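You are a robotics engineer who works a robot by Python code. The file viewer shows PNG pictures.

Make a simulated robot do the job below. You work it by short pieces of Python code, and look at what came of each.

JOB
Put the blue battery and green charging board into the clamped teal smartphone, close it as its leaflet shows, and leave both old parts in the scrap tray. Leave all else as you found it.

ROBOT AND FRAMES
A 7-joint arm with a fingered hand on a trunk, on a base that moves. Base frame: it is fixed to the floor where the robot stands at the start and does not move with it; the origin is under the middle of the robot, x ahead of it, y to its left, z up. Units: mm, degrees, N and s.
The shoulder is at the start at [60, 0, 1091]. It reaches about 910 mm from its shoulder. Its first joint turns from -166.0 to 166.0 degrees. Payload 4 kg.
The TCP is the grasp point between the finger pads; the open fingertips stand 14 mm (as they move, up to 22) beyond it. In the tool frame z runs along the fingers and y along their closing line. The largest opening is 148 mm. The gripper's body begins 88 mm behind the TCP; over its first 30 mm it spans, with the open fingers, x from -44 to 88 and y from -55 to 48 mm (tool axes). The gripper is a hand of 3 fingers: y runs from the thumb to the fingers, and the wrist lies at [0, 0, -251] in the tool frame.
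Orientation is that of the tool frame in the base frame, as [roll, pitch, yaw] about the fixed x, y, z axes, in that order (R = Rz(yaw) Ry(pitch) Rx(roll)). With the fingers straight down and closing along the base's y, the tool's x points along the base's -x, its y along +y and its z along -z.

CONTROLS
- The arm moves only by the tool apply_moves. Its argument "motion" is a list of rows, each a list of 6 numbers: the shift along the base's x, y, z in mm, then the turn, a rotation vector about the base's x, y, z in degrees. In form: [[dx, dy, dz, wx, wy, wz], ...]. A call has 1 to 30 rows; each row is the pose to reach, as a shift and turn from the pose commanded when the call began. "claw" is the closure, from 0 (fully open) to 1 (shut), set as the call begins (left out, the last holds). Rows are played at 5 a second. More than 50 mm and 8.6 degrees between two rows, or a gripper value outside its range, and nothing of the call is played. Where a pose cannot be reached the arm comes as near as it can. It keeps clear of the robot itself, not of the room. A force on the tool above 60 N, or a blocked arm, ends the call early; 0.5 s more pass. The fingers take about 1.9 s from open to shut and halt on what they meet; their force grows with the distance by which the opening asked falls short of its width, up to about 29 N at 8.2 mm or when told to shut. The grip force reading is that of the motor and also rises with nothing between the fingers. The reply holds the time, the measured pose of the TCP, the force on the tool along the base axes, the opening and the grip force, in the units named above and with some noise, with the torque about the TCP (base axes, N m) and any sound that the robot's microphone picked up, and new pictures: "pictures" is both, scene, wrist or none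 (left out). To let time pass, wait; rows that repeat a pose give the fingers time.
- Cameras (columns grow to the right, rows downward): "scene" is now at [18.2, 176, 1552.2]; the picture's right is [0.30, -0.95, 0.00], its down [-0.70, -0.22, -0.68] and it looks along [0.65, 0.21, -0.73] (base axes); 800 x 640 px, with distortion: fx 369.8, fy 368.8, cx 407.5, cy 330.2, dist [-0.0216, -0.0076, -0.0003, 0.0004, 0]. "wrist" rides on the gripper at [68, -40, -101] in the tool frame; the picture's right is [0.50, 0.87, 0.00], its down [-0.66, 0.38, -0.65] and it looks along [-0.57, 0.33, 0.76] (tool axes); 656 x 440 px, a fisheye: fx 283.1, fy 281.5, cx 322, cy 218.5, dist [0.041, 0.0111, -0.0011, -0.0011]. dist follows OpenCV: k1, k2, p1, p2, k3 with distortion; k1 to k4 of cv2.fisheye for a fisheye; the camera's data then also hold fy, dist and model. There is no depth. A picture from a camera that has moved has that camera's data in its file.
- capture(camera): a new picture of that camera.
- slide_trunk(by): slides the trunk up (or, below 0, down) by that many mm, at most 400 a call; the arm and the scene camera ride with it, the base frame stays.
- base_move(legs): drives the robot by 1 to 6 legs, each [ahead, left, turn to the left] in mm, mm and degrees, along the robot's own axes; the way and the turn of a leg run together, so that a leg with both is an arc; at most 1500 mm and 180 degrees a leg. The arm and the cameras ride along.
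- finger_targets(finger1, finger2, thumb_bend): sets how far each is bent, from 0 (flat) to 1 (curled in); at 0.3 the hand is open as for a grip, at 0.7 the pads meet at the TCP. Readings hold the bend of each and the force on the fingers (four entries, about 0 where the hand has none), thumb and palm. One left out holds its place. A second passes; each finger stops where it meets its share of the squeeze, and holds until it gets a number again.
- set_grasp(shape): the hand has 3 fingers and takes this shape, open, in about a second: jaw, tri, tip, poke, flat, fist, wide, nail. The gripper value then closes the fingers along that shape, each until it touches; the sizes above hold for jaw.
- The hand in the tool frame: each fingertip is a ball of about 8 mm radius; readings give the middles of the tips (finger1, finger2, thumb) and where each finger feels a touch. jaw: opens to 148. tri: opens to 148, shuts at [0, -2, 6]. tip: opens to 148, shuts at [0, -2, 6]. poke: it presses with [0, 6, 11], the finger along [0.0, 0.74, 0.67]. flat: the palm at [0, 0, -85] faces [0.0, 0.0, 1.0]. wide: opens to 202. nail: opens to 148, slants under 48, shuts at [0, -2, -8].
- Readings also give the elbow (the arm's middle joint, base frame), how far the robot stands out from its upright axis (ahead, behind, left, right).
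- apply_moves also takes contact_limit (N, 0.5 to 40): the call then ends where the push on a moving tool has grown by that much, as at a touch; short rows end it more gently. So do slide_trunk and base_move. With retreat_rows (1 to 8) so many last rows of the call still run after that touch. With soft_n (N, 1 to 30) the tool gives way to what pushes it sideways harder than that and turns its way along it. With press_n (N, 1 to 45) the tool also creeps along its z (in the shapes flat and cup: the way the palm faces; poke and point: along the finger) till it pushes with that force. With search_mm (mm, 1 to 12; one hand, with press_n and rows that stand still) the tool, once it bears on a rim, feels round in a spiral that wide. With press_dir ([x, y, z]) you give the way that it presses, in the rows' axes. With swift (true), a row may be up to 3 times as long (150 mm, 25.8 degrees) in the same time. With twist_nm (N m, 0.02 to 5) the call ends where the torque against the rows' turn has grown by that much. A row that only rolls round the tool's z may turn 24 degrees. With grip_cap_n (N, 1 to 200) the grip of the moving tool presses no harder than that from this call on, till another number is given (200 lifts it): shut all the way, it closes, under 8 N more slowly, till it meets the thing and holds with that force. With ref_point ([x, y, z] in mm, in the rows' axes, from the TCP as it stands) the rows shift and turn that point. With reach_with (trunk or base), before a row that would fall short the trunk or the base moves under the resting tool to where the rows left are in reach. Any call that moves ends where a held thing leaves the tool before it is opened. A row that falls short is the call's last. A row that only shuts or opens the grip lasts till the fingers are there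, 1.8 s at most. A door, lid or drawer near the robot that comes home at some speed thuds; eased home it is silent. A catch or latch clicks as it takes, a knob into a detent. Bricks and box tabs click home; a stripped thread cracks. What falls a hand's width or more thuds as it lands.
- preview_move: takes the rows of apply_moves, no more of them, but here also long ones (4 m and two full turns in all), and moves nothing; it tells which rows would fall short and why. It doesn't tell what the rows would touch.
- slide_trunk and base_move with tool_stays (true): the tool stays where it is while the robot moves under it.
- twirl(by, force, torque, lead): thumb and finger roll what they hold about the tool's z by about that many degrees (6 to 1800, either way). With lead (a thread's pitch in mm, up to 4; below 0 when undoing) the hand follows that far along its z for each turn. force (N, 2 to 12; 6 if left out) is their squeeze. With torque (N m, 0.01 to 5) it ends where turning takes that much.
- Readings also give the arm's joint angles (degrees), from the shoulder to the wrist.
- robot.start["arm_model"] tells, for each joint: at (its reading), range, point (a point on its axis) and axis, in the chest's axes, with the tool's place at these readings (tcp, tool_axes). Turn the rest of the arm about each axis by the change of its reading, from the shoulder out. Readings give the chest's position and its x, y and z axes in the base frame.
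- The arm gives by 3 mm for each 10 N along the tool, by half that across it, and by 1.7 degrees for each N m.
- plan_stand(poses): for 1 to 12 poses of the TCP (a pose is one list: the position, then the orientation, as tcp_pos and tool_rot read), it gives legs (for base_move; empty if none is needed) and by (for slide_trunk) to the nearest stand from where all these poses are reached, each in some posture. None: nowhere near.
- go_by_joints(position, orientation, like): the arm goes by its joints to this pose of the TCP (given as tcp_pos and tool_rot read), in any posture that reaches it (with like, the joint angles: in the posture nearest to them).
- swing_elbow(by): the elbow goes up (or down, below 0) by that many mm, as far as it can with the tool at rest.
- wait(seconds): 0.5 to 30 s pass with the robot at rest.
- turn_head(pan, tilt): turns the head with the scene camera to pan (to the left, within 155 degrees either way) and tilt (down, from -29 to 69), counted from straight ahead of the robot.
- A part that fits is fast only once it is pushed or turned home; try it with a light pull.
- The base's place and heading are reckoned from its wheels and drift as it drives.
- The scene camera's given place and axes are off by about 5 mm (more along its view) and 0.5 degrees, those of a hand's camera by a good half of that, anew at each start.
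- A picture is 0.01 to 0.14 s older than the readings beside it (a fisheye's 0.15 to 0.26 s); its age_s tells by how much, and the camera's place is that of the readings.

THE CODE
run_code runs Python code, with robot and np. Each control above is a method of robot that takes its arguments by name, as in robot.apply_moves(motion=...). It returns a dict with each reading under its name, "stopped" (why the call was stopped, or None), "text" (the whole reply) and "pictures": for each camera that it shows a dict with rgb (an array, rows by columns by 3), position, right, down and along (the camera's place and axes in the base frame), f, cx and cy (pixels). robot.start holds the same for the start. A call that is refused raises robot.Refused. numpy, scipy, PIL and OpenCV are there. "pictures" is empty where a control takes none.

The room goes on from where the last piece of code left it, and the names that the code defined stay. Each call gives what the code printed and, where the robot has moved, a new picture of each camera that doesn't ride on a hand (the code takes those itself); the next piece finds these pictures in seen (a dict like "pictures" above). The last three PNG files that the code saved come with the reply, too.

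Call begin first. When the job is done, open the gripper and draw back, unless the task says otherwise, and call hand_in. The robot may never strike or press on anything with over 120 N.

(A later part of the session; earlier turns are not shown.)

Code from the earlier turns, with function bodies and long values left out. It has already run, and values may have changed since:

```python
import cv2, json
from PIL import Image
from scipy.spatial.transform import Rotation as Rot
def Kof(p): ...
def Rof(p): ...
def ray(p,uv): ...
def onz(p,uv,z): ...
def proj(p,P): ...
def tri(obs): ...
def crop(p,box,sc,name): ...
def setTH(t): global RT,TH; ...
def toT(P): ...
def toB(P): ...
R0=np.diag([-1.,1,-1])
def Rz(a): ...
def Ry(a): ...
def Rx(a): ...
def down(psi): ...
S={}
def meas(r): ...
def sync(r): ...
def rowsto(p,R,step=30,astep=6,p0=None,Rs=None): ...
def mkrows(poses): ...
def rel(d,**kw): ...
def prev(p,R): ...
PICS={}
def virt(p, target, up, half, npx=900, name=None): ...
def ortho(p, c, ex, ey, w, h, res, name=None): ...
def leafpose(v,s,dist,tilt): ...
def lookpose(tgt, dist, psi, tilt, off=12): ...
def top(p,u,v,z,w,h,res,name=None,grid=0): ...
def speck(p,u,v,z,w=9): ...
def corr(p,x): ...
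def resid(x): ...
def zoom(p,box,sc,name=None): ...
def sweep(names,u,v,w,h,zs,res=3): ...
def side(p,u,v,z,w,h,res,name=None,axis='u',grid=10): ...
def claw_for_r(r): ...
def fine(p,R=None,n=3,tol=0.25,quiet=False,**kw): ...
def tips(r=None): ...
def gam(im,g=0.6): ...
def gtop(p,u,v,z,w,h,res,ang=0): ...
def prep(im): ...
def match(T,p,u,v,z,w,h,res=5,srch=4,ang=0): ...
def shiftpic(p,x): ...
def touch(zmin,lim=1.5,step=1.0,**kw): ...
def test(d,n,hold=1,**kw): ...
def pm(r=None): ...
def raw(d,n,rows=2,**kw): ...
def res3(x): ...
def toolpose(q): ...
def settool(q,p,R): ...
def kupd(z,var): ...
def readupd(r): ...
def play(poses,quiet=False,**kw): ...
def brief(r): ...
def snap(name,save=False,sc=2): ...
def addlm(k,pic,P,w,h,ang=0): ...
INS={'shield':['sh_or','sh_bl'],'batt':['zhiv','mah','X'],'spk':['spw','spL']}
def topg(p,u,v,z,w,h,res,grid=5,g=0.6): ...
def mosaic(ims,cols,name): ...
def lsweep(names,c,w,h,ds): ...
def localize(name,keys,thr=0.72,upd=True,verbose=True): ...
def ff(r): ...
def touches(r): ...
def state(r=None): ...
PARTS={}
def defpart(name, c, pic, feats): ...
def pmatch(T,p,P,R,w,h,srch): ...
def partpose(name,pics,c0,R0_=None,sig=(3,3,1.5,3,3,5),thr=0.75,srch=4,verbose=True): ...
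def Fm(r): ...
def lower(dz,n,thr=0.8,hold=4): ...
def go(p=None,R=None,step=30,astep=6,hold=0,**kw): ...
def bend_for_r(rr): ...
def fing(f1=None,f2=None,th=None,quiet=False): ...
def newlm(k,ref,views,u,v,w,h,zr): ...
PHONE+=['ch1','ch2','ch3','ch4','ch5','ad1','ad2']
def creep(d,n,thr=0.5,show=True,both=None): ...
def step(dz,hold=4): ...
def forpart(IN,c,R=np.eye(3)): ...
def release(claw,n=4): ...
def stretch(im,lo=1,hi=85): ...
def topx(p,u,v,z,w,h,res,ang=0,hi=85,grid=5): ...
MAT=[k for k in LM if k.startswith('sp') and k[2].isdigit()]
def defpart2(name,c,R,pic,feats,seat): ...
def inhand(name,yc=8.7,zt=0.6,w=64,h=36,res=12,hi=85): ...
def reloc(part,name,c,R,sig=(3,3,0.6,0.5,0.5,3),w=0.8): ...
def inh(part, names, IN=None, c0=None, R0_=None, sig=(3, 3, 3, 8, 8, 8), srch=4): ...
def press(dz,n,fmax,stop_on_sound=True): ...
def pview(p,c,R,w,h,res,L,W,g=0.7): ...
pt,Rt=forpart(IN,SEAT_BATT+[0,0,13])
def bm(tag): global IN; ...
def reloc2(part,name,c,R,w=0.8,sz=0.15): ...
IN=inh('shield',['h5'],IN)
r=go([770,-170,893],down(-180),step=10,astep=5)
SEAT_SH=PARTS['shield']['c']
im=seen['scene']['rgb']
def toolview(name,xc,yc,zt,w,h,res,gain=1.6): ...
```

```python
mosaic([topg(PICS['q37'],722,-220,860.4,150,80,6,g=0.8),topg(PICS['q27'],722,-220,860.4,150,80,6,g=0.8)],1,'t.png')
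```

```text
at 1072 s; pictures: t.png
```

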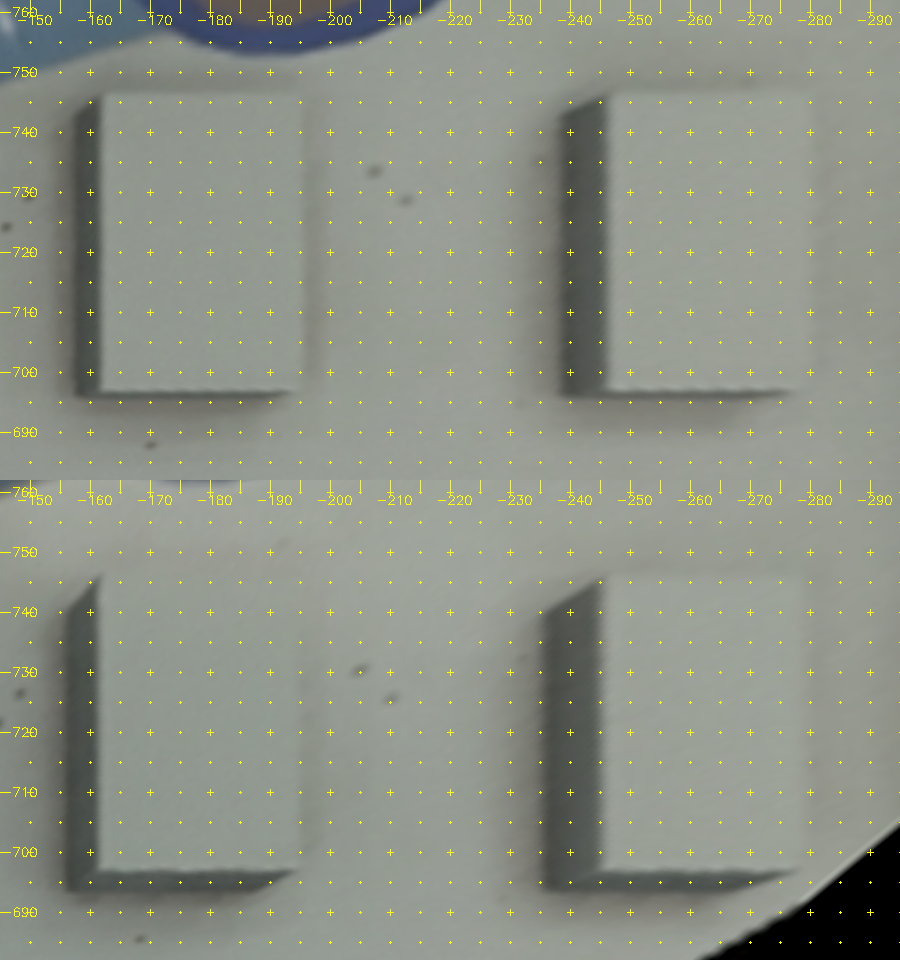

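```python
r=go([731.5,-182.7,885],down(-180),step=6,hold=1)
r=go([731.5,-182.7,871],down(-180),step=4,hold=2)
snap('h7',False); localize('h7',MAT,thr=0.65); state()
for i in range(11):
    r,h,st=step(-1.0)
    if Fm(r)[2]>2.5 or ff(r)[0]<1.0 or st: break
snap('h8',True); state()
mosaic([toolview('h7',-8,-3,-1,70,60,9),toolview('h8',-8,-3,-1,70,60,9)],2,'t.png')
```

```text
est [ 732.1 -183.   884.6] read [ 733.  -183.5  884. ] rpy [ -0.   -0.3 180. ] F [-0.2 -0.   0.6] gap 8.7 grip 0.8 ff [5.7, 0.3, 0.4] | stop: -
est [ 731.7 -183.   871.1] read [ 732.4 -183.9  871.4] rpy [ -0.1  -0.4 179.9] F [-0.1 -0.3 -0.1] gap 8.7 grip 1.2 ff [5.6, 0.3, 0.3] | stop: -
loc h7 5 rms 0.34 dx [-0.27  0.29 -0.7   0.07  0.06 -0.08] tool [ 730.95 -183.9   871.37] [  -0.01   -0.44 -179.97] est [ 731.75 -183.02  871.11]
 tips [[741.0, -190.1, 879.0], [722.3, -188.0, 881.2], [730.5, -171.7, 880.3]] 
 touch [[734.5, -190.7, 872.2], [729.6, -190.3, 872.1], None] tool tips [[9.8, 6.5, -7.8], [-8.9, 4.4, -9.9], [-0.7, -11.9, -9.0]]
[ 731.19 -183.64  870.26] [5.5 0.3 0.2] g 0.8 F [-0.4  0.1 -0.6] [[734.7, -190.6, 872.1], [730.0, -190.5, 870.7], None] [-7.8 -9.9 -9. ] [] 
[ 731.17 -183.67  869.29] [5.6 0.3 0.3] g 0.6 F [-0.1  0.  -0.3] [[735.5, -190.2, 870.6], [729.2, -190.9, 870.6], None] [-7.8 -9.9 -9. ] [] 
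[ 731.16 -183.67  868.39] [5.6 0.2 0.3] g 0.9 F [-0.1 -0.   0. ] [[734.6, -190.9, 869.6], [728.7, -191.7, 869.5], None] [-7.8 -9.9 -9. ] [] 
[ 731.25 -183.55  867.4 ] [5.6 0.3 0.3] g 0.4 F [-0.2  0.  -0.6] [[735.8, -191.1, 868.9], [730.2, -191.6, 869.3], None] [-7.8 -9.9 -9. ] [] 
[ 731.32 -183.49  866.45] [5.5 0.4 0.3] g 0.5 F [-0.1 -0.2 -0. ] [[735.6, -190.2, 867.0], [729.6, -190.5, 867.4], None] [-7.8 -9.9 -9. ] [] 
[ 731.46 -183.38  865.56] [4.8 0.5 0.4] g 0.5 F [-0. -0. -0.] [[735.1, -190.7, 867.2], [728.8, -190.3, 866.9], [736.0, -176.2, 866.6]] [-7.8 -9.9 -9. ] [] 
[ 731.46 -183.35  864.59] [4.  0.9 0.3] g 0.5 F [0.2 0.  0.4] [[735.6, -190.2, 866.1], [728.8, -190.3, 865.5], [736.7, -176.8, 865.8]] [-7.8 -9.9 -9. ] [] 
[ 731.53 -183.3   863.7 ] [3.8 1.2 0.7] g 0.7 F [ 0.3 -0.4  0.6] [[736.2, -190.1, 864.1], [724.2, -189.1, 865.0], [734.1, -175.0, 864.5]] [-7.8 -9.9 -9. ] [] 
[ 731.53 -183.3   862.7 ] [4.  1.2 0.8] g 0.5 F [ 0.  -0.1  0.2] [[737.3, -190.5, 865.0], [724.4, -188.9, 863.3], [734.5, -174.4, 863.4]] [-7.8 -9.9 -9. ] [] 
[ 731.56 -183.25  861.7 ] [5.4 2.  1.9] g 0.4 F [0.2 0.2 1.5] [[736.5, -191.0, 861.2], [722.3, -188.6, 862.0], [731.9, -171.4, 862.7]] [-7.8 -9.9 -9. ] [] 
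[ 731.56 -183.25  860.7 ] [5.2 2.3 2.2] g 0.6 F [ 0.5 -0.3  3.3] [[736.7, -191.8, 860.8], [723.1, -188.7, 861.7], [731.9, -171.3, 863.1]] [-7.8 -9.9 -9. ] [] 
 tips [[741.4, -189.8, 868.4], [722.7, -187.7, 870.6], [730.9, -171.4, 869.7]] 
 touch [[736.8, -191.1, 860.9], [722.9, -188.5, 862.0], [731.5, -170.9, 862.8]] tool tips [[9.8, 6.5, -7.8], [-8.9, 4.4, -9.9], [-0.7, -11.9, -9.0]]
at 1087 s; pictures: scene, h8.png, t.png
```

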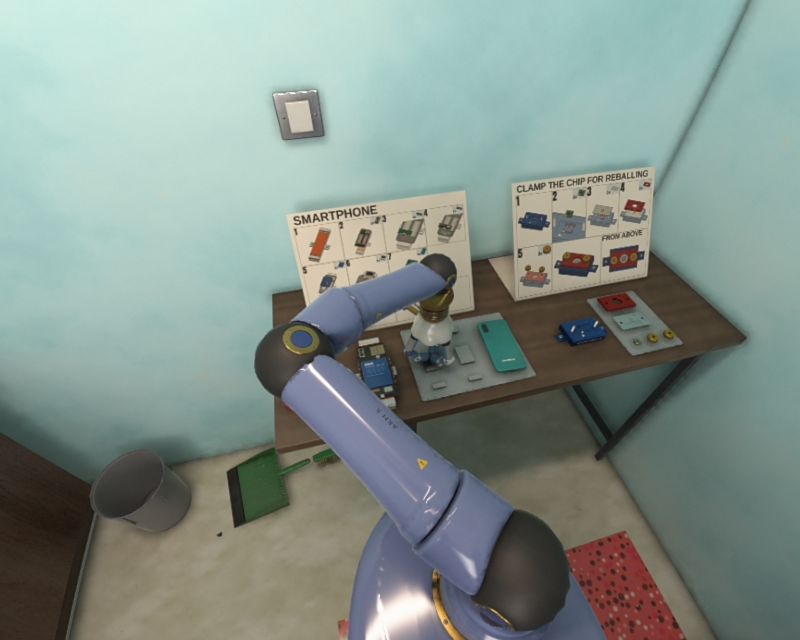

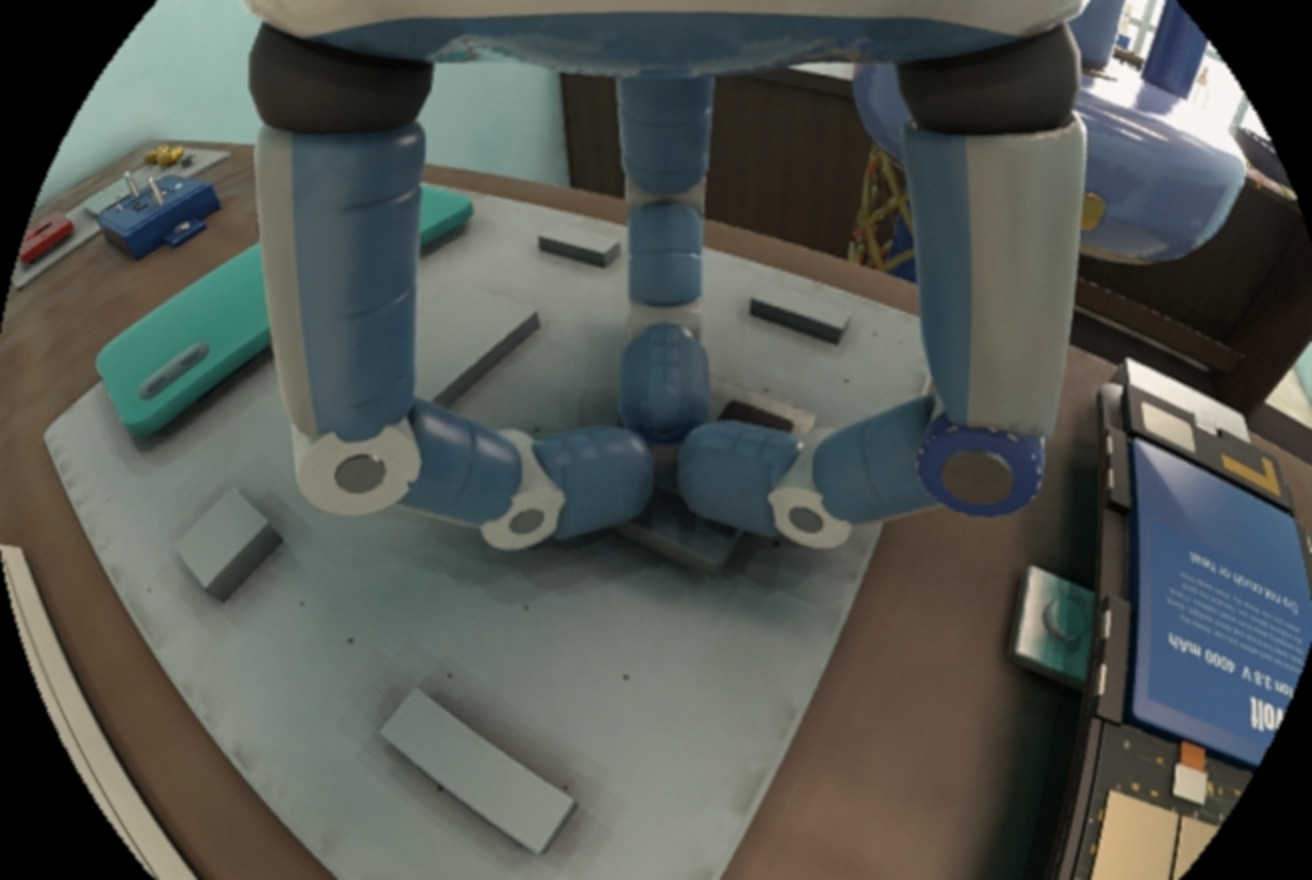

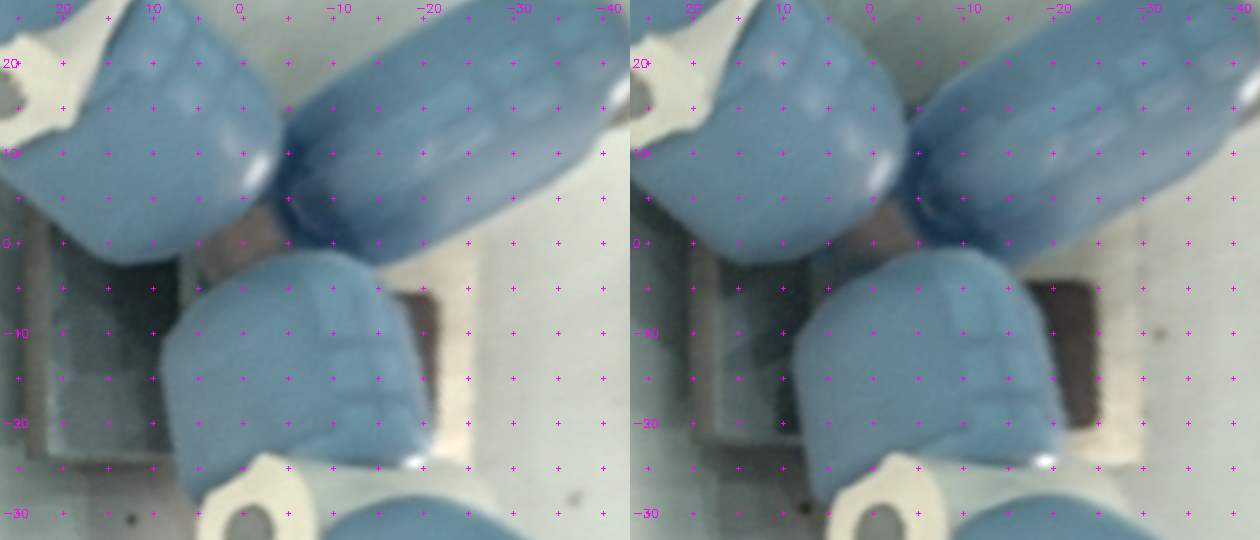

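```python
r=go(claw=claw_for_r(19),hold=8); state(r)
snap('h9',False)
r=robot.wait(seconds=0.5); S['r']=r; brief(r); state(r)
Image.fromarray(np.hstack([toolview('h8',-8,-3,-1,70,60,9),toolview('h9',-8,-3,-1,70,60,9)])).save('t.png')
```

```text
est [ 731.6 -183.2  860.7] read [ 731.5 -182.9  863.4] rpy [ -0.   -0.4 180. ] F [ 0.3 -0.3  3.8] gap 22.8 grip 0.1 ff [0.1, 2.1, 3.6] | stop: -
 tips [[748.7, -192.5, 868.7], [715.7, -192.5, 869.2], [731.8, -163.8, 868.6]] 
 touch [None, [718.0, -192.6, 861.8], [733.3, -165.7, 861.1]] tool tips [[17.1, 9.3, -8.1], [-15.9, 9.3, -8.4], [0.2, -19.4, -7.9]]
est [ 731.6 -183.2  860.7] read [ 732.4 -182.1  864.3] rpy [ -0.   -0.3 180. ] F [0.3 0.4 6.4] gap 22.7 grip 0.1 ff [0.0, 2.1, 4.9] | stop: -
 tips [[748.7, -192.5, 868.7], [714.8, -193.4, 868.7], [731.9, -163.5, 868.6]] 
 touch [None, [718.2, -191.9, 860.7], [732.5, -166.2, 860.5]] tool tips [[17.1, 9.3, -8.1], [-16.8, 10.2, -7.9], [0.3, -19.7, -7.9]]
at 1091 s; pictures: scene, t.png
```

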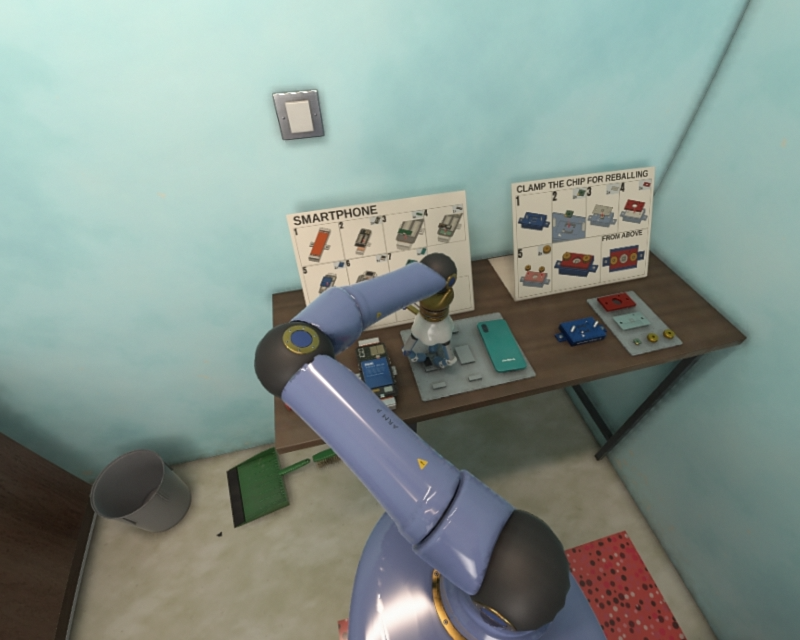

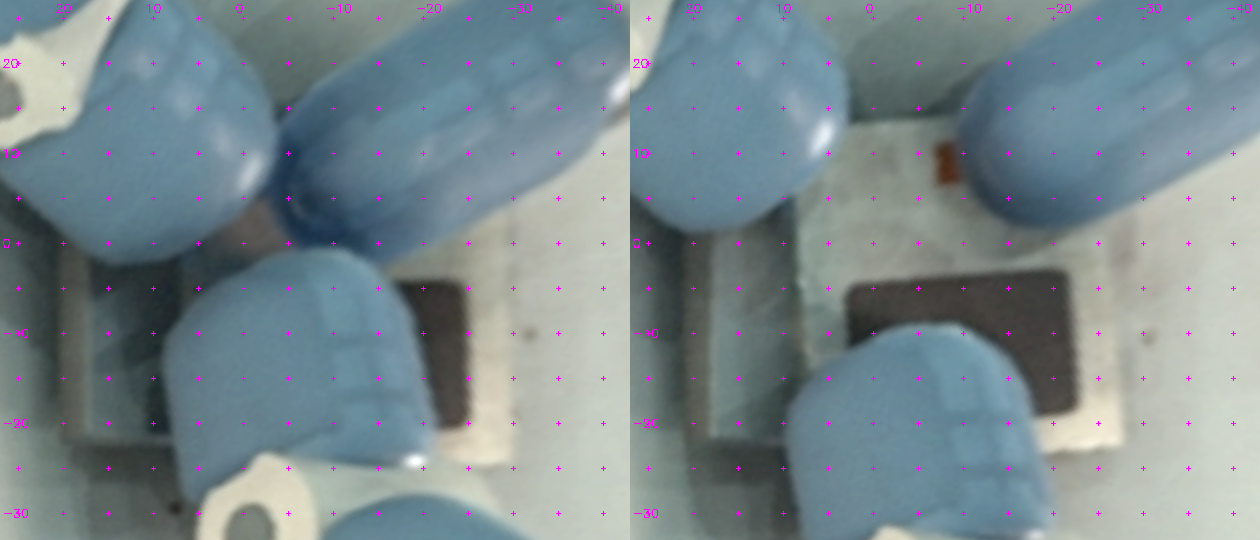

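```python
for dz in (3,3,6):
    r,h,st=step(dz)
r=go([722,-179,890],down(-180),claw=claw_for_r(32),step=8,hold=5)
snap('h10',True); localize('h10',MAT,thr=0.65)
res=partpose('shield',PICS['h10'],(721.5,-178,863),Rz(94),srch=5)
r=go([722,-179,895],down(-260),step=8,astep=7,hold=2)
snap('h11',False); localize('h11',MAT,thr=0.65)
res=partpose('shield',PICS['h11'],*res,srch=5)
res=partpose('shield',[PICS['h10'],PICS['h11']],*res)
SH1=res
mosaic([pview(PICS[n],SH1[0],SH1[1],56,56,12,39.3,35.5) for n in ('h10','h11')],2,'t.png')
```

```text
[ 731.55 -183.2   863.72] [0.1 1.  0.8] g 0.1 F [-0.2 -0.5  2.9] [None, [718.6, -192.7, 863.8], [732.4, -164.5, 863.7]] [-8.1 -8.7 -7.8] [] 
[ 731.45 -183.09  866.77] [0. 0. 0.] g 0.1 F [ 0.2 -0.1 -0.2] None [-8.1 -8.7 -8.4] [] 
[ 731.33 -183.07  872.84] [0. 0. 0.] g 0.1 F [ 0.3 -0.4  0. ] None [-8.1 -8.7 -8.4] [] 
est [ 721.9 -179.   890. ] read [ 721.3 -178.6  889.6] rpy [  0.2   0.1 180. ] F [-0.1  0.1 -0.1] gap 48.3 grip 0.0 ff [0.0, 0.0, 0.0] | stop: -
loc h10 5 rms 0.25 dx [ 0.68 -0.87 -0.42  0.03 -0.01 -0.01] tool [ 720.75 -178.88  889.8 ] [   0.22    0.07 -180.  ] est [ 721.95 -178.97  889.97]
shield [0, 1, 2, 3, 4, 5, 6] rms 0.05 c [ 720.94 -178.34  864.02] rpy [ 0.16 -0.22 94.61] sd [0.26 0.15 0.48 0.51 0.56 0.21] | to seat [ -49.31 -112.79  -11.  ]
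est [ 722.5 -178.7  895.1] read [ 723.1 -178.4  895.2] rpy [ -0.    0.3 100.1] F [-0.2 -0.1 -0.3] gap 48.3 grip 0.1 ff [0.1, 0.0, 0.0] | stop: -
loc h11 5 rms 0.14 dx [ 0.65 -0.13  0.38 -0.01 -0.02 -0.06] tool [ 721.93 -179.11  894.94] [  0.07   0.36 100.24] est [ 722.5  -178.73  895.09]
shield [0, 1, 2, 3, 4, 5, 6] rms 0.13 c [ 720.86 -179.07  864.16] rpy [ 0.21 -0.2  95.03] sd [0.23 0.25 0.55 0.7  0.66 0.34] | to seat [ -49.39 -113.52  -10.86]
shield [0, 1, 2, 3, 4, 5, 6, 0, 1, 2, 3, 4, 5, 6] rms 0.18 c [ 720.49 -178.63  863.22] rpy [ 0.51 -0.29 94.79] sd [0.06 0.04 0.1  0.42 0.41 0.2 ] | to seat [ -49.76 -113.08  -11.8 ]
at 1100 s; pictures: scene, h10.png, t.png
```

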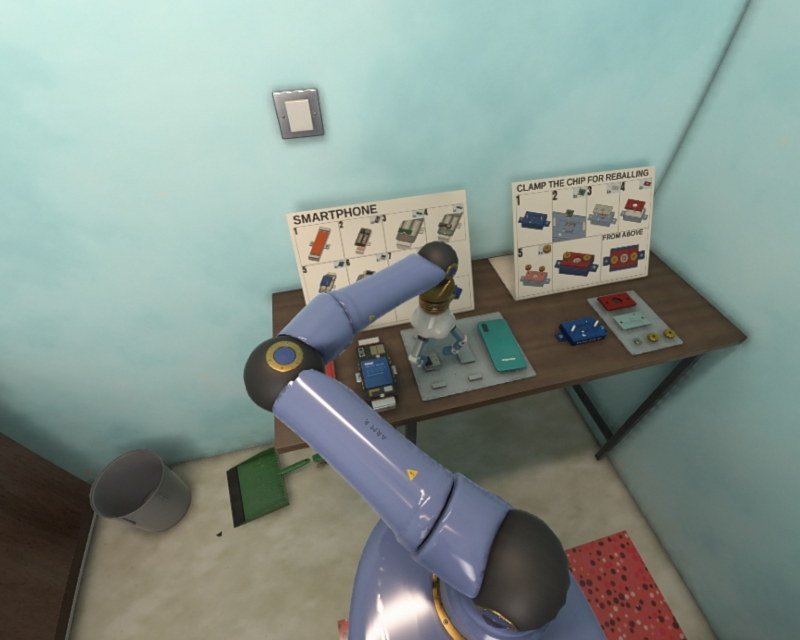

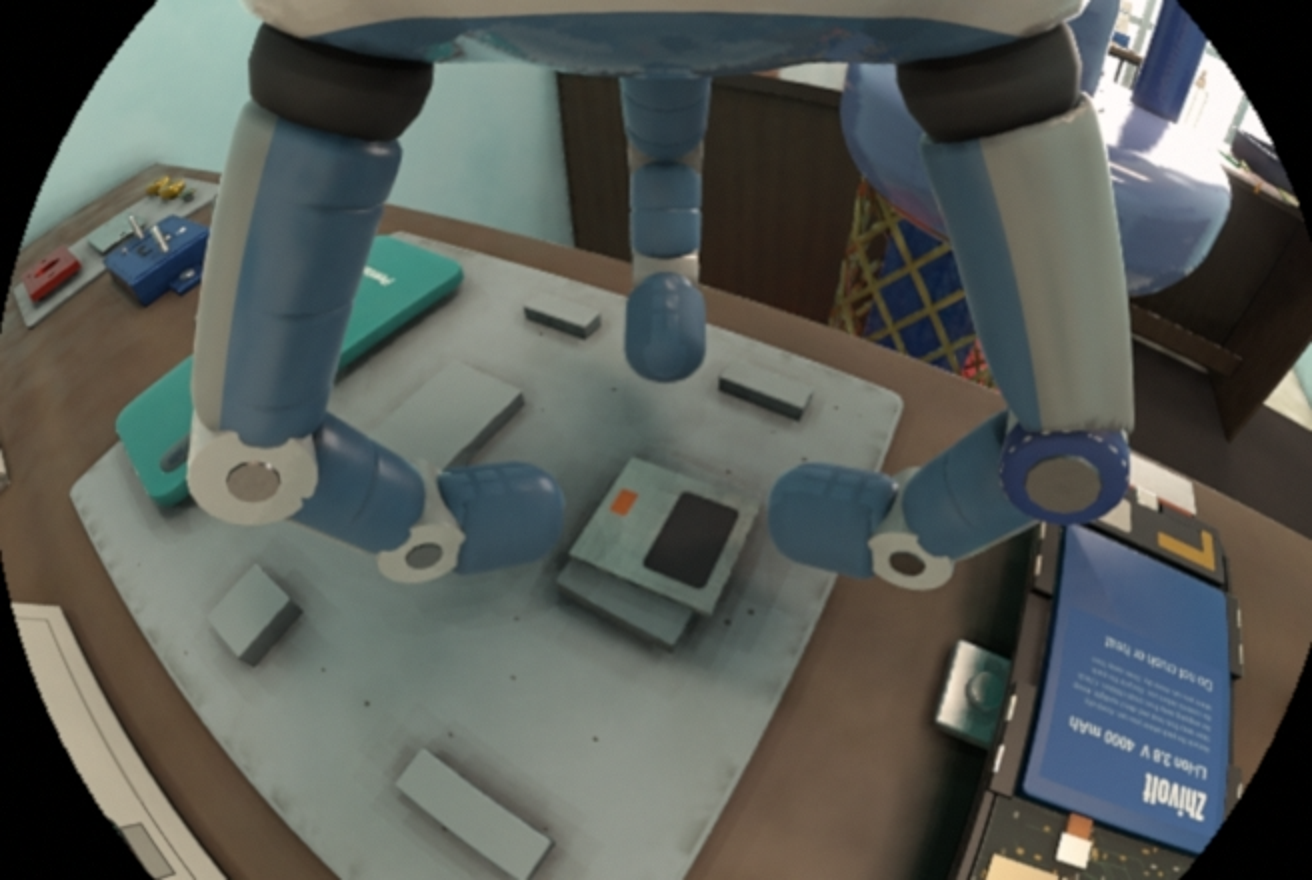

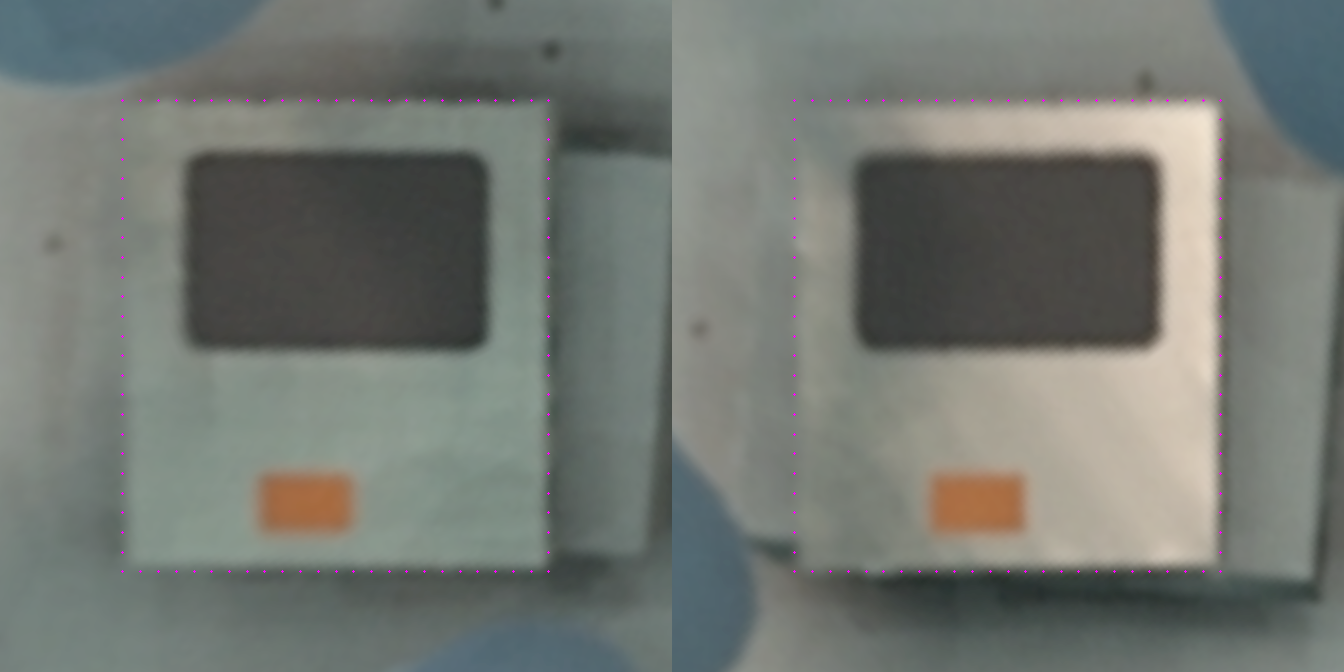

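```python
SH1=(np.array([720.5,-178.63,863.2]),Rz(94.8))
Rs=down(-175.2); tg=SH1[0]+SH1[1]@np.array([-2.2,0,0])
r=go(tg+[0,0,15],Rs,step=8,astep=7,claw=claw_for_r(28.8),hold=4); state(r)
r=go(tg+[0,0,4],Rs,step=4,hold=2)
snap('h12'); localize('h12',MAT,thr=0.65); reloc2('shield','h12',*SH1)
r=go(tg+[0,0,-0.8],Rs,step=3,hold=1)
for i in range(6):
    r,h,st=step(-0.6)
    if Fm(r)[2]>1.2: break
snap('h13',True); reloc2('shield','h13',*SH1); print(tg); state()
```

```text
est [ 720.7 -180.3  878.3] read [ 720.8 -179.8  878.4] rpy [   0.    -0.2 -175.7] F [-0.   0.4 -0.1] gap 41.1 grip 0.1 ff [0.0, 0.1, 0.0] | stop: -
 tips [[746.7, -193.3, 886.4], [696.2, -196.4, 885.5], [718.1, -151.2, 886.3]] 
 touch None tool tips [[24.8, 15.1, -8.1], [-25.8, 14.0, -7.2], [-0.2, -29.2, -8.0]]
est [ 721.3 -180.7  866.9] read [ 722.6 -180.6  866.3] rpy [   0.    -0.2 -175.7] F [0.  0.3 0.1] gap 41.1 grip 0.0 ff [0.1, 0.0, 0.0] | stop: -
loc h12 4 rms 0.26 dx [ 0.51 -0.04 -1.58  0.08  0.03 -0.04] tool [ 720.94 -181.73  866.33] [  -0.03   -0.23 -175.61] est [ 721.34 -180.75  866.89]
shield [0, 1, 2, 3, 4, 5, 6] rms 0.17 c [ 720.63 -178.27  863.3 ] rpy [ 0.25  0.44 95.24] sd [0.12 0.09 0.17 0.44 0.37 0.36] | to seat [ -49.62 -112.72  -11.72]
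 shift [-0.13 -0.36  0.  ] [ 720.94 -181.77  866.54]
est [ 720.7 -180.7  862.5] read [ 720.9 -179.9  863.2] rpy [   0.1   -0.2 -175.1] F [-0.5  0.3  0.4] gap 41.1 grip 0.0 ff [0.0, 0.0, 0.0] | stop: -
[ 720.7  -180.74  861.89] [0.  0.1 0.1] g 0.1 F [-0.1 -0.3  0.1] None [-8.1 -7.2 -8. ] [] 
[ 720.76 -180.65  861.33] [0.6 0.  0.1] g 0.1 F [-0.2  0.   0.6] [[743.4, -190.1, 861.4], None, None] [-8.1 -7.2 -8. ] [] 
[ 720.76 -180.65  860.73] [0.4 0.1 0.1] g 0.1 F [-0.3 -0.3  0.5] [[742.0, -193.4, 860.4], None, None] [-8.  -7.2 -8. ] [] 
[ 720.82 -180.59  860.11] [1.5 0.4 0. ] g 0.2 F [0.3 0.3 1.6] [[742.9, -189.5, 860.1], [699.2, -193.1, 860.4], None] [-9.  -8.9 -8. ] [] 
shield [0, 1, 2, 3, 4, 5, 6] rms 0.08 c [ 721.46 -178.31  863.23] rpy [-0.2   0.01 94.7 ] sd [0.1  0.07 0.14 0.27 0.3  0.18] | to seat [ -48.79 -112.76  -11.79]
 shift [-0.96 -0.32  0.  ] [ 720.05 -180.85  860.11]
[ 720.68 -180.82  863.2 ]
 tips [[746.2, -192.6, 867.5], [695.7, -197.2, 867.8], [717.4, -151.8, 868.1]] 
 touch [[741.4, -190.4, 859.9], [699.3, -193.0, 860.4], None] tool tips [[25.1, 13.9, -7.4], [-25.6, 14.3, -7.7], [-0.2, -29.2, -8.0]]
at 1111 s; pictures: scene, h13.png
```

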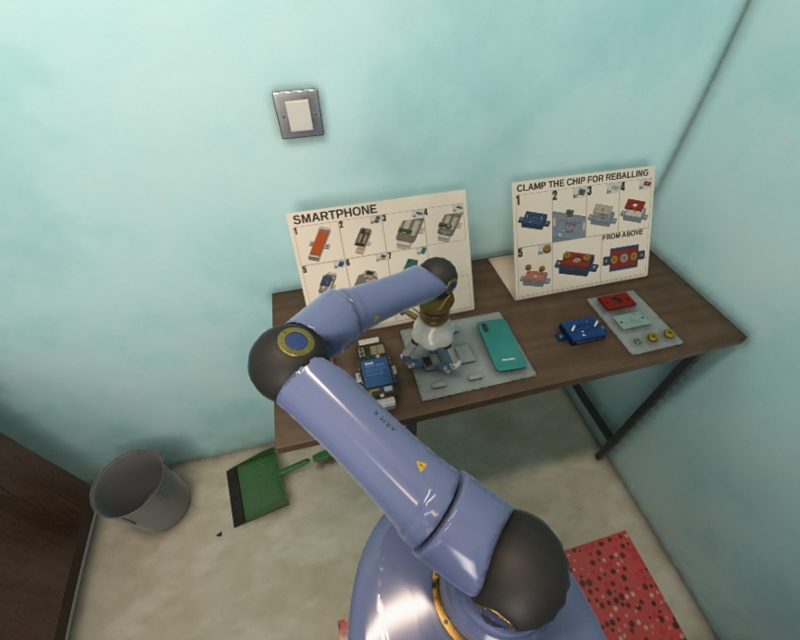

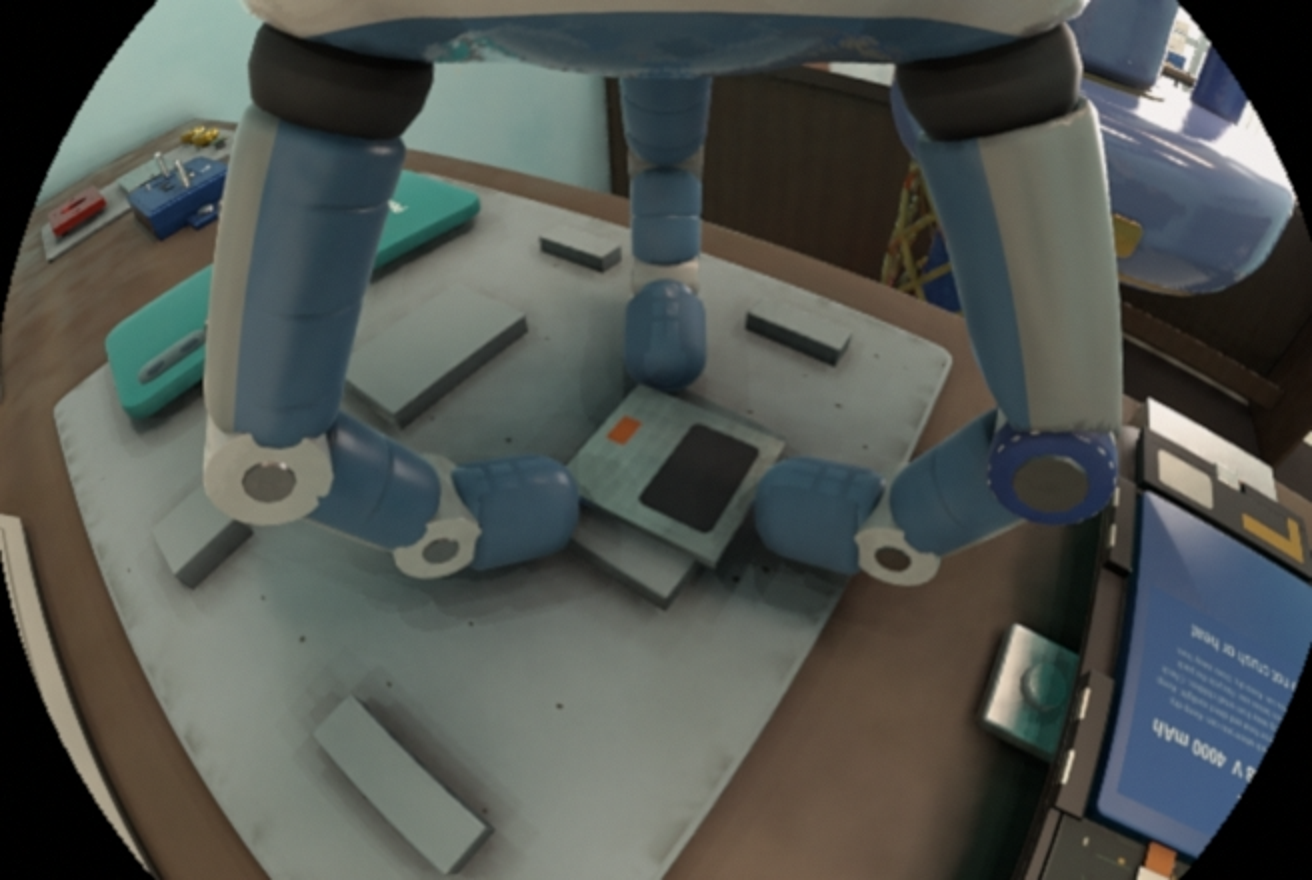

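```python
r=go([tg[0],tg[1],860.4],hold=1)
r=go(claw=claw_for_r(20.5),grip_cap_n=3,hold=10); state(r)
r=robot.wait(seconds=1); S['r']=r; brief(r); state(r)
snap('h14'); IN=inh('shield',['h14'],None,*SH1)
for dz in (1,1,1.5):
    r,h,st=step(dz)
    if ff(r).min()<0.4: break
r=robot.wait(seconds=1); S['r']=r; brief(r); state(r)
snap('h15',True); I=inh('shield',['h15'],IN)
```

```text
est [ 720.8 -180.8  860.4] read [ 722.1 -181.   860.6] rpy [   0.1   -0.2 -175.1] F [-1.2 -0.4  3.1] gap 41.3 grip 0.0 ff [1.5, 1.9, 0.0] | stop: -
est [ 721.  -180.9  860.3] read [ 722.6 -181.2  860.3] rpy [   0.1   -0.1 -175.1] F [ 0.1 -0.7  3. ] gap 38.0 grip 2.7 ff [4.0, 3.9, 1.3] | stop: -
 tips [[745.7, -191.8, 868.6], [698.7, -196.1, 868.8], [719.4, -154.4, 868.8]] 
 touch [[740.2, -193.7, 861.3], [704.1, -196.9, 861.8], [719.6, -159.9, 863.3]] tool tips [[23.7, 13.0, -8.3], [-23.4, 13.3, -8.5], [0.7, -26.5, -8.5]]
est [ 721.  -180.9  860.3] read [ 722.6 -181.2  860.3] rpy [   0.1   -0.1 -175.1] F [ 0.4 -0.8  2.6] gap 38.0 grip 3.4 ff [4.0, 3.9, 1.2] | stop: -
 tips [[745.7, -191.8, 868.6], [698.7, -196.1, 868.8], [719.4, -154.4, 868.8]] 
 touch [[740.0, -193.2, 861.8], [704.0, -196.1, 861.4], [721.1, -160.9, 863.5]] tool tips [[23.7, 13.0, -8.3], [-23.4, 13.3, -8.5], [0.7, -26.5, -8.5]]
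shield [0, 1, 2, 3, 4, 5, 6] rms 0.12 c [ 721.44 -178.94  863.75] rpy [-0.03  0.04 95.66] sd [0.28 0.19 0.42 0.44 0.47 0.23] | to seat [ -48.81 -113.39  -11.27]
  in hand [ 0.65 -1.89 -3.42]
[ 721.01 -180.87  861.19] [2.9 3.  1.2] g 3.3 F [0.2 0.3 0.9] [[739.5, -193.6, 861.7], [704.5, -197.2, 861.9], [721.0, -160.0, 862.8]] [-8.3 -8.5 -8.5] [] 
[ 721.   -180.71  862.25] [2.2 2.2 0.7] g 2.7 F [-0.  -0.2  0.1] [[738.6, -193.9, 863.1], [704.6, -196.6, 864.2], [721.5, -159.5, 863.8]] [-8.3 -8.5 -8.5] [] 
[ 721.13 -180.71  863.75] [2.1 2.2 0.8] g 3.1 F [-0.1  0.3  0. ] [[738.8, -195.0, 864.1], [704.1, -197.2, 864.5], [721.0, -159.4, 866.1]] [-8.3 -8.5 -8.5] [] 
est [ 721.1 -180.7  863.8] read [ 722.9 -180.6  863.7] rpy [   0.1   -0.2 -175.1] F [-0.1 -0.1  0. ] gap 37.7 grip 2.7 ff [2.1, 2.2, 0.6] | stop: -
 tips [[745.8, -191.7, 872.1], [698.9, -195.9, 872.3], [719.6, -154.2, 872.3]] 
 touch [[740.1, -194.6, 865.1], [705.0, -197.5, 864.8], [720.7, -159.7, 865.9]] tool tips [[23.7, 13.0, -8.3], [-23.4, 13.3, -8.5], [0.7, -26.5, -8.5]]
shield [0, 1, 2, 3, 4, 5, 6] rms 0.13 c [ 721.62 -178.69  867.02] rpy [-0.18  0.27 95.63] sd [0.29 0.2  0.44 0.46 0.49 0.27] | to seat [ -48.63 -113.14   -8.  ]
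  in hand [ 0.65 -1.97 -3.27]
at 1120 s; pictures: scene, h15.png
```

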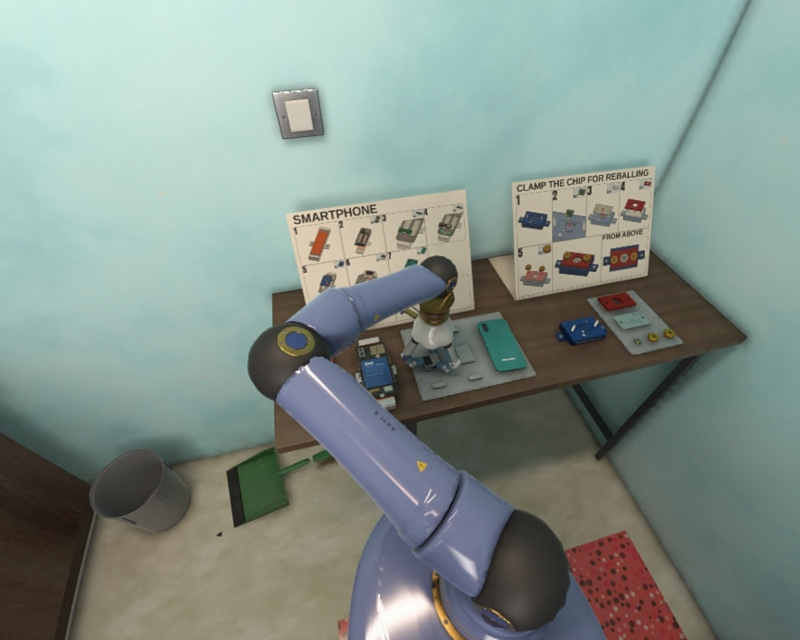

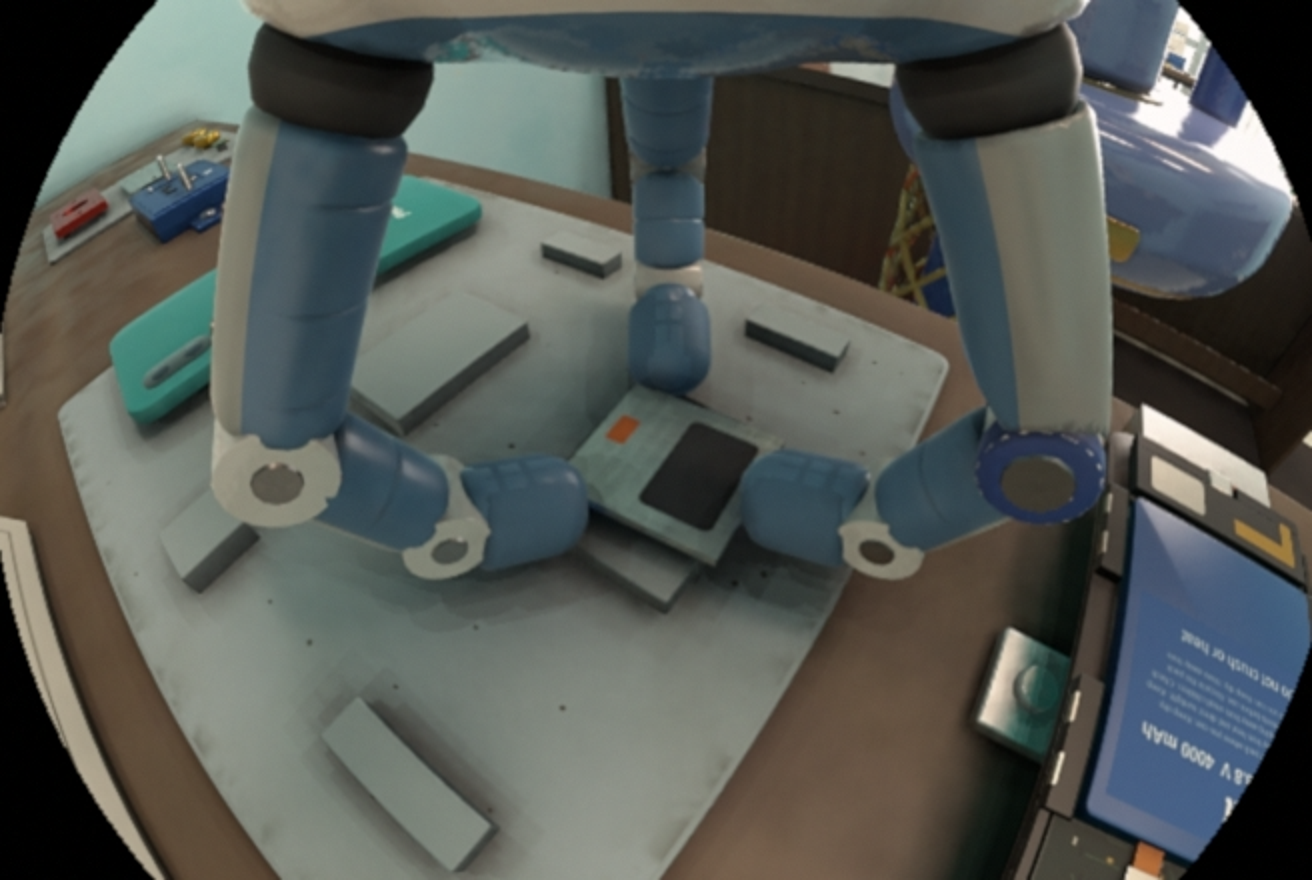

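```python
IN=I
def okgrip(r,lo=0.3,hi=6): 
    f=ff(r); return f[:2].min()>1.0 and f.max()<hi and not r['stopped']
SEAT_SH=PARTS['shield']['c']; K=PHONE+INS['spk']
ok=True
r=rel([0,0,8],step=2,hold=1); ok=okgrip(r)
if ok: r=rel([0,0,12],step=3,hold=1); ok=okgrip(r)
if ok:
    r=go([735,-160,884],down(-225),step=4,astep=3.5,hold=1); ok=okgrip(r)
if ok:
    snap('h16'); I=inh('shield',['h16'],IN); ok=I is not None
if ok:
    IN=I; pt,Rt=forpart(IN,SEAT_SH+[0,0,12]); r=go(pt,Rt,step=6,astep=3,hold=2); ok=okgrip(r); print(r['joint angles'])
snap('h17',True); localize('h17',K); snap('h18'); localize('h18',K)
I=inh('shield',['h17','h18'],IN); print(ok)
```

```text
est [ 721.2 -180.6  871.8] read [ 722.5 -179.6  872.8] rpy [   0.1   -0.2 -175.1] F [ 0.7 -0.4 -0.1] gap 37.1 grip 3.0 ff [2.7, 2.8, 0.3] | stop: -
est [ 721.2 -180.6  883.7] read [ 721.3 -180.2  882.6] rpy [   0.1   -0.2 -175.1] F [ 0.1  0.1 -0.4] gap 37.3 grip 2.6 ff [2.1, 2.2, 0.7] | stop: -
est [ 735.3 -159.8  884. ] read [ 736.  -159.4  884.1] rpy [ -0.1   0.  135.1] F [ 0.7 -0.2 -0.4] gap 37.3 grip 2.9 ff [2.1, 2.2, 0.6] | stop: -
shield [0, 1, 2, 3, 4, 5, 6] rms 0.12 c [ 736.73 -159.29  886.9 ] rpy [ 0.18 -0.21 46.35] sd [0.26 0.09 0.34 0.41 0.45 0.21] | to seat [-33.52 -93.74  11.88]
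  in hand [ 0.65 -1.4  -2.87]
est [768.7 -65.2 884.2] read [768.5 -65.6 884.3] rpy [ 0.2  0.2 88.9] F [-0.1  0.2  0.1] gap 37.2 grip 3.1 ff [2.1, 2.2, 0.5] | stop: -
[-52.9, 77.8, -86.4, 94.5, 77.8, 85.6, 141.3]
loc h17 8 rms 0.24 dx [ 1.75  0.9  -0.25 -0.03  0.04 -0.01] tool [768.02 -64.82 885.38] [ 0.29  0.1  88.99] est [768.69 -65.19 884.21]
loc h18 8 rms 0.2 dx [ 1.66  1.04 -0.23 -0.06  0.03 -0.01] tool [767.96 -64.74 885.35] [ 0.28  0.13 88.99] est [768.17 -64.9  885.01]
shield [0, 1, 2, 3, 4, 6, 0, 1, 2, 3, 4, 6] rms 0.25 c [769.37 -65.29 887.55] rpy [-0.17 -0.15  0.05] sd [0.11 0.21 0.28 0.49 0.39 0.17] | to seat [-0.88  0.26 12.53]
  in hand [ 0.44 -1.28 -2.4 ]
True
at 1132 s; pictures: scene, h17.png
```

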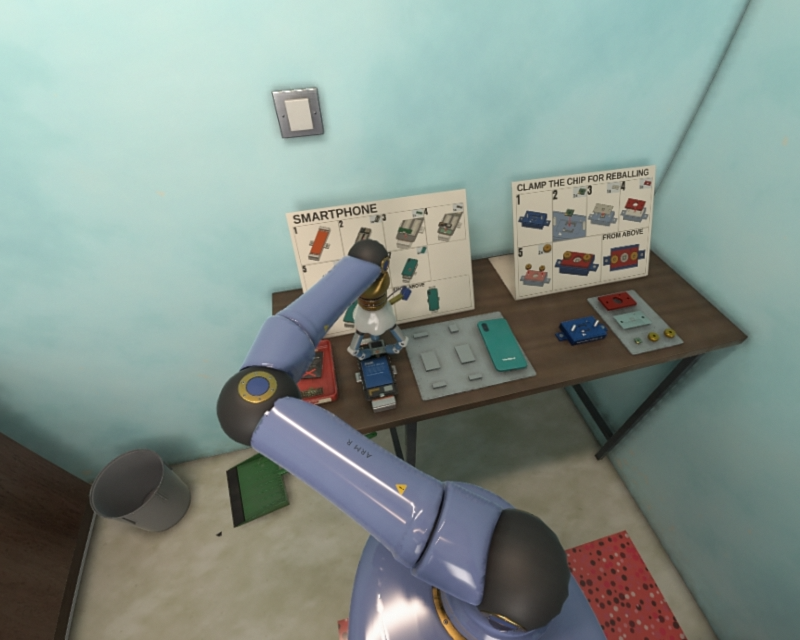

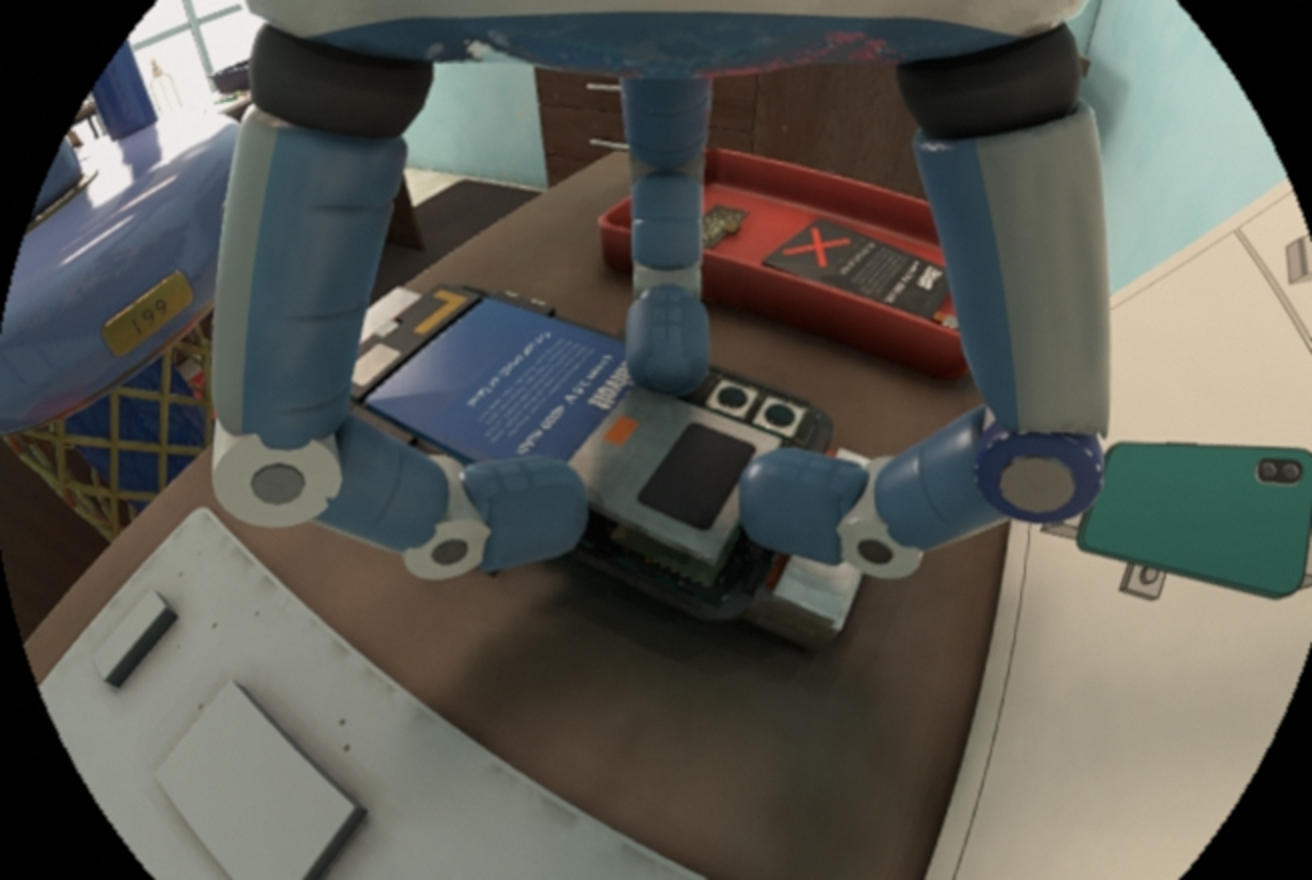

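```python
IN=I
pt,Rt=forpart(IN,SEAT_SH+[0,0,3.5]); r=go(pt,S['R'],step=3,hold=2)
snap('h19',True); localize('h19',K); snap('h20'); localize('h20',K)
I=inh('shield',['h19','h20'],IN)
res=partpose('shield',[PICS['h19'],PICS['h20']],SEAT_SH+[0,0,3.5])
mosaic([topg(PICS['h19'],772,-60,res[0][2],70,60,10,g=0.6)],1,'t.png')
```

```text
est [769.1 -65.1 876.1] read [770.9 -65.6 876.3] rpy [ 0.2  0.2 88.9] F [0.  0.  0.3] gap 37.5 grip 3.0 ff [2.1, 2.1, 1.0] | stop: -
loc h19 7 rms 1.15 dx [-1.03  0.58 -0.78  0.08 -0.03 -0.14] tool [769.22 -64.39 875.37] [ 0.18  0.1  88.84] est [769.06 -65.12 876.14]
loc h20 7 rms 0.91 dx [-1.01  0.89 -0.79  0.03 -0.01 -0.08] tool [769.14 -64.21 875.31] [ 0.2   0.16 88.9 ] est [769.11 -64.89 875.92]
shield [0, 1, 2, 3, 4, 6, 0, 1, 2, 3, 4, 6] rms 0.26 c [770.6  -65.23 878.54] rpy [-0.34  0.18 -0.55] sd [0.11 0.21 0.29 0.39 0.34 0.18] | to seat [0.35 0.32 3.52]
  in hand [ 0.49 -1.49 -2.76]
shield [0, 1, 2, 3, 4, 6, 0, 1, 2, 3, 4, 6] rms 0.3 c [770.67 -64.81 878.11] rpy [-0.38  0.1  -0.56] sd [0.11 0.21 0.29 0.45 0.36 0.17] | to seat [0.42 0.74 3.09]
at 1135 s; pictures: scene, h19.png, t.png
```

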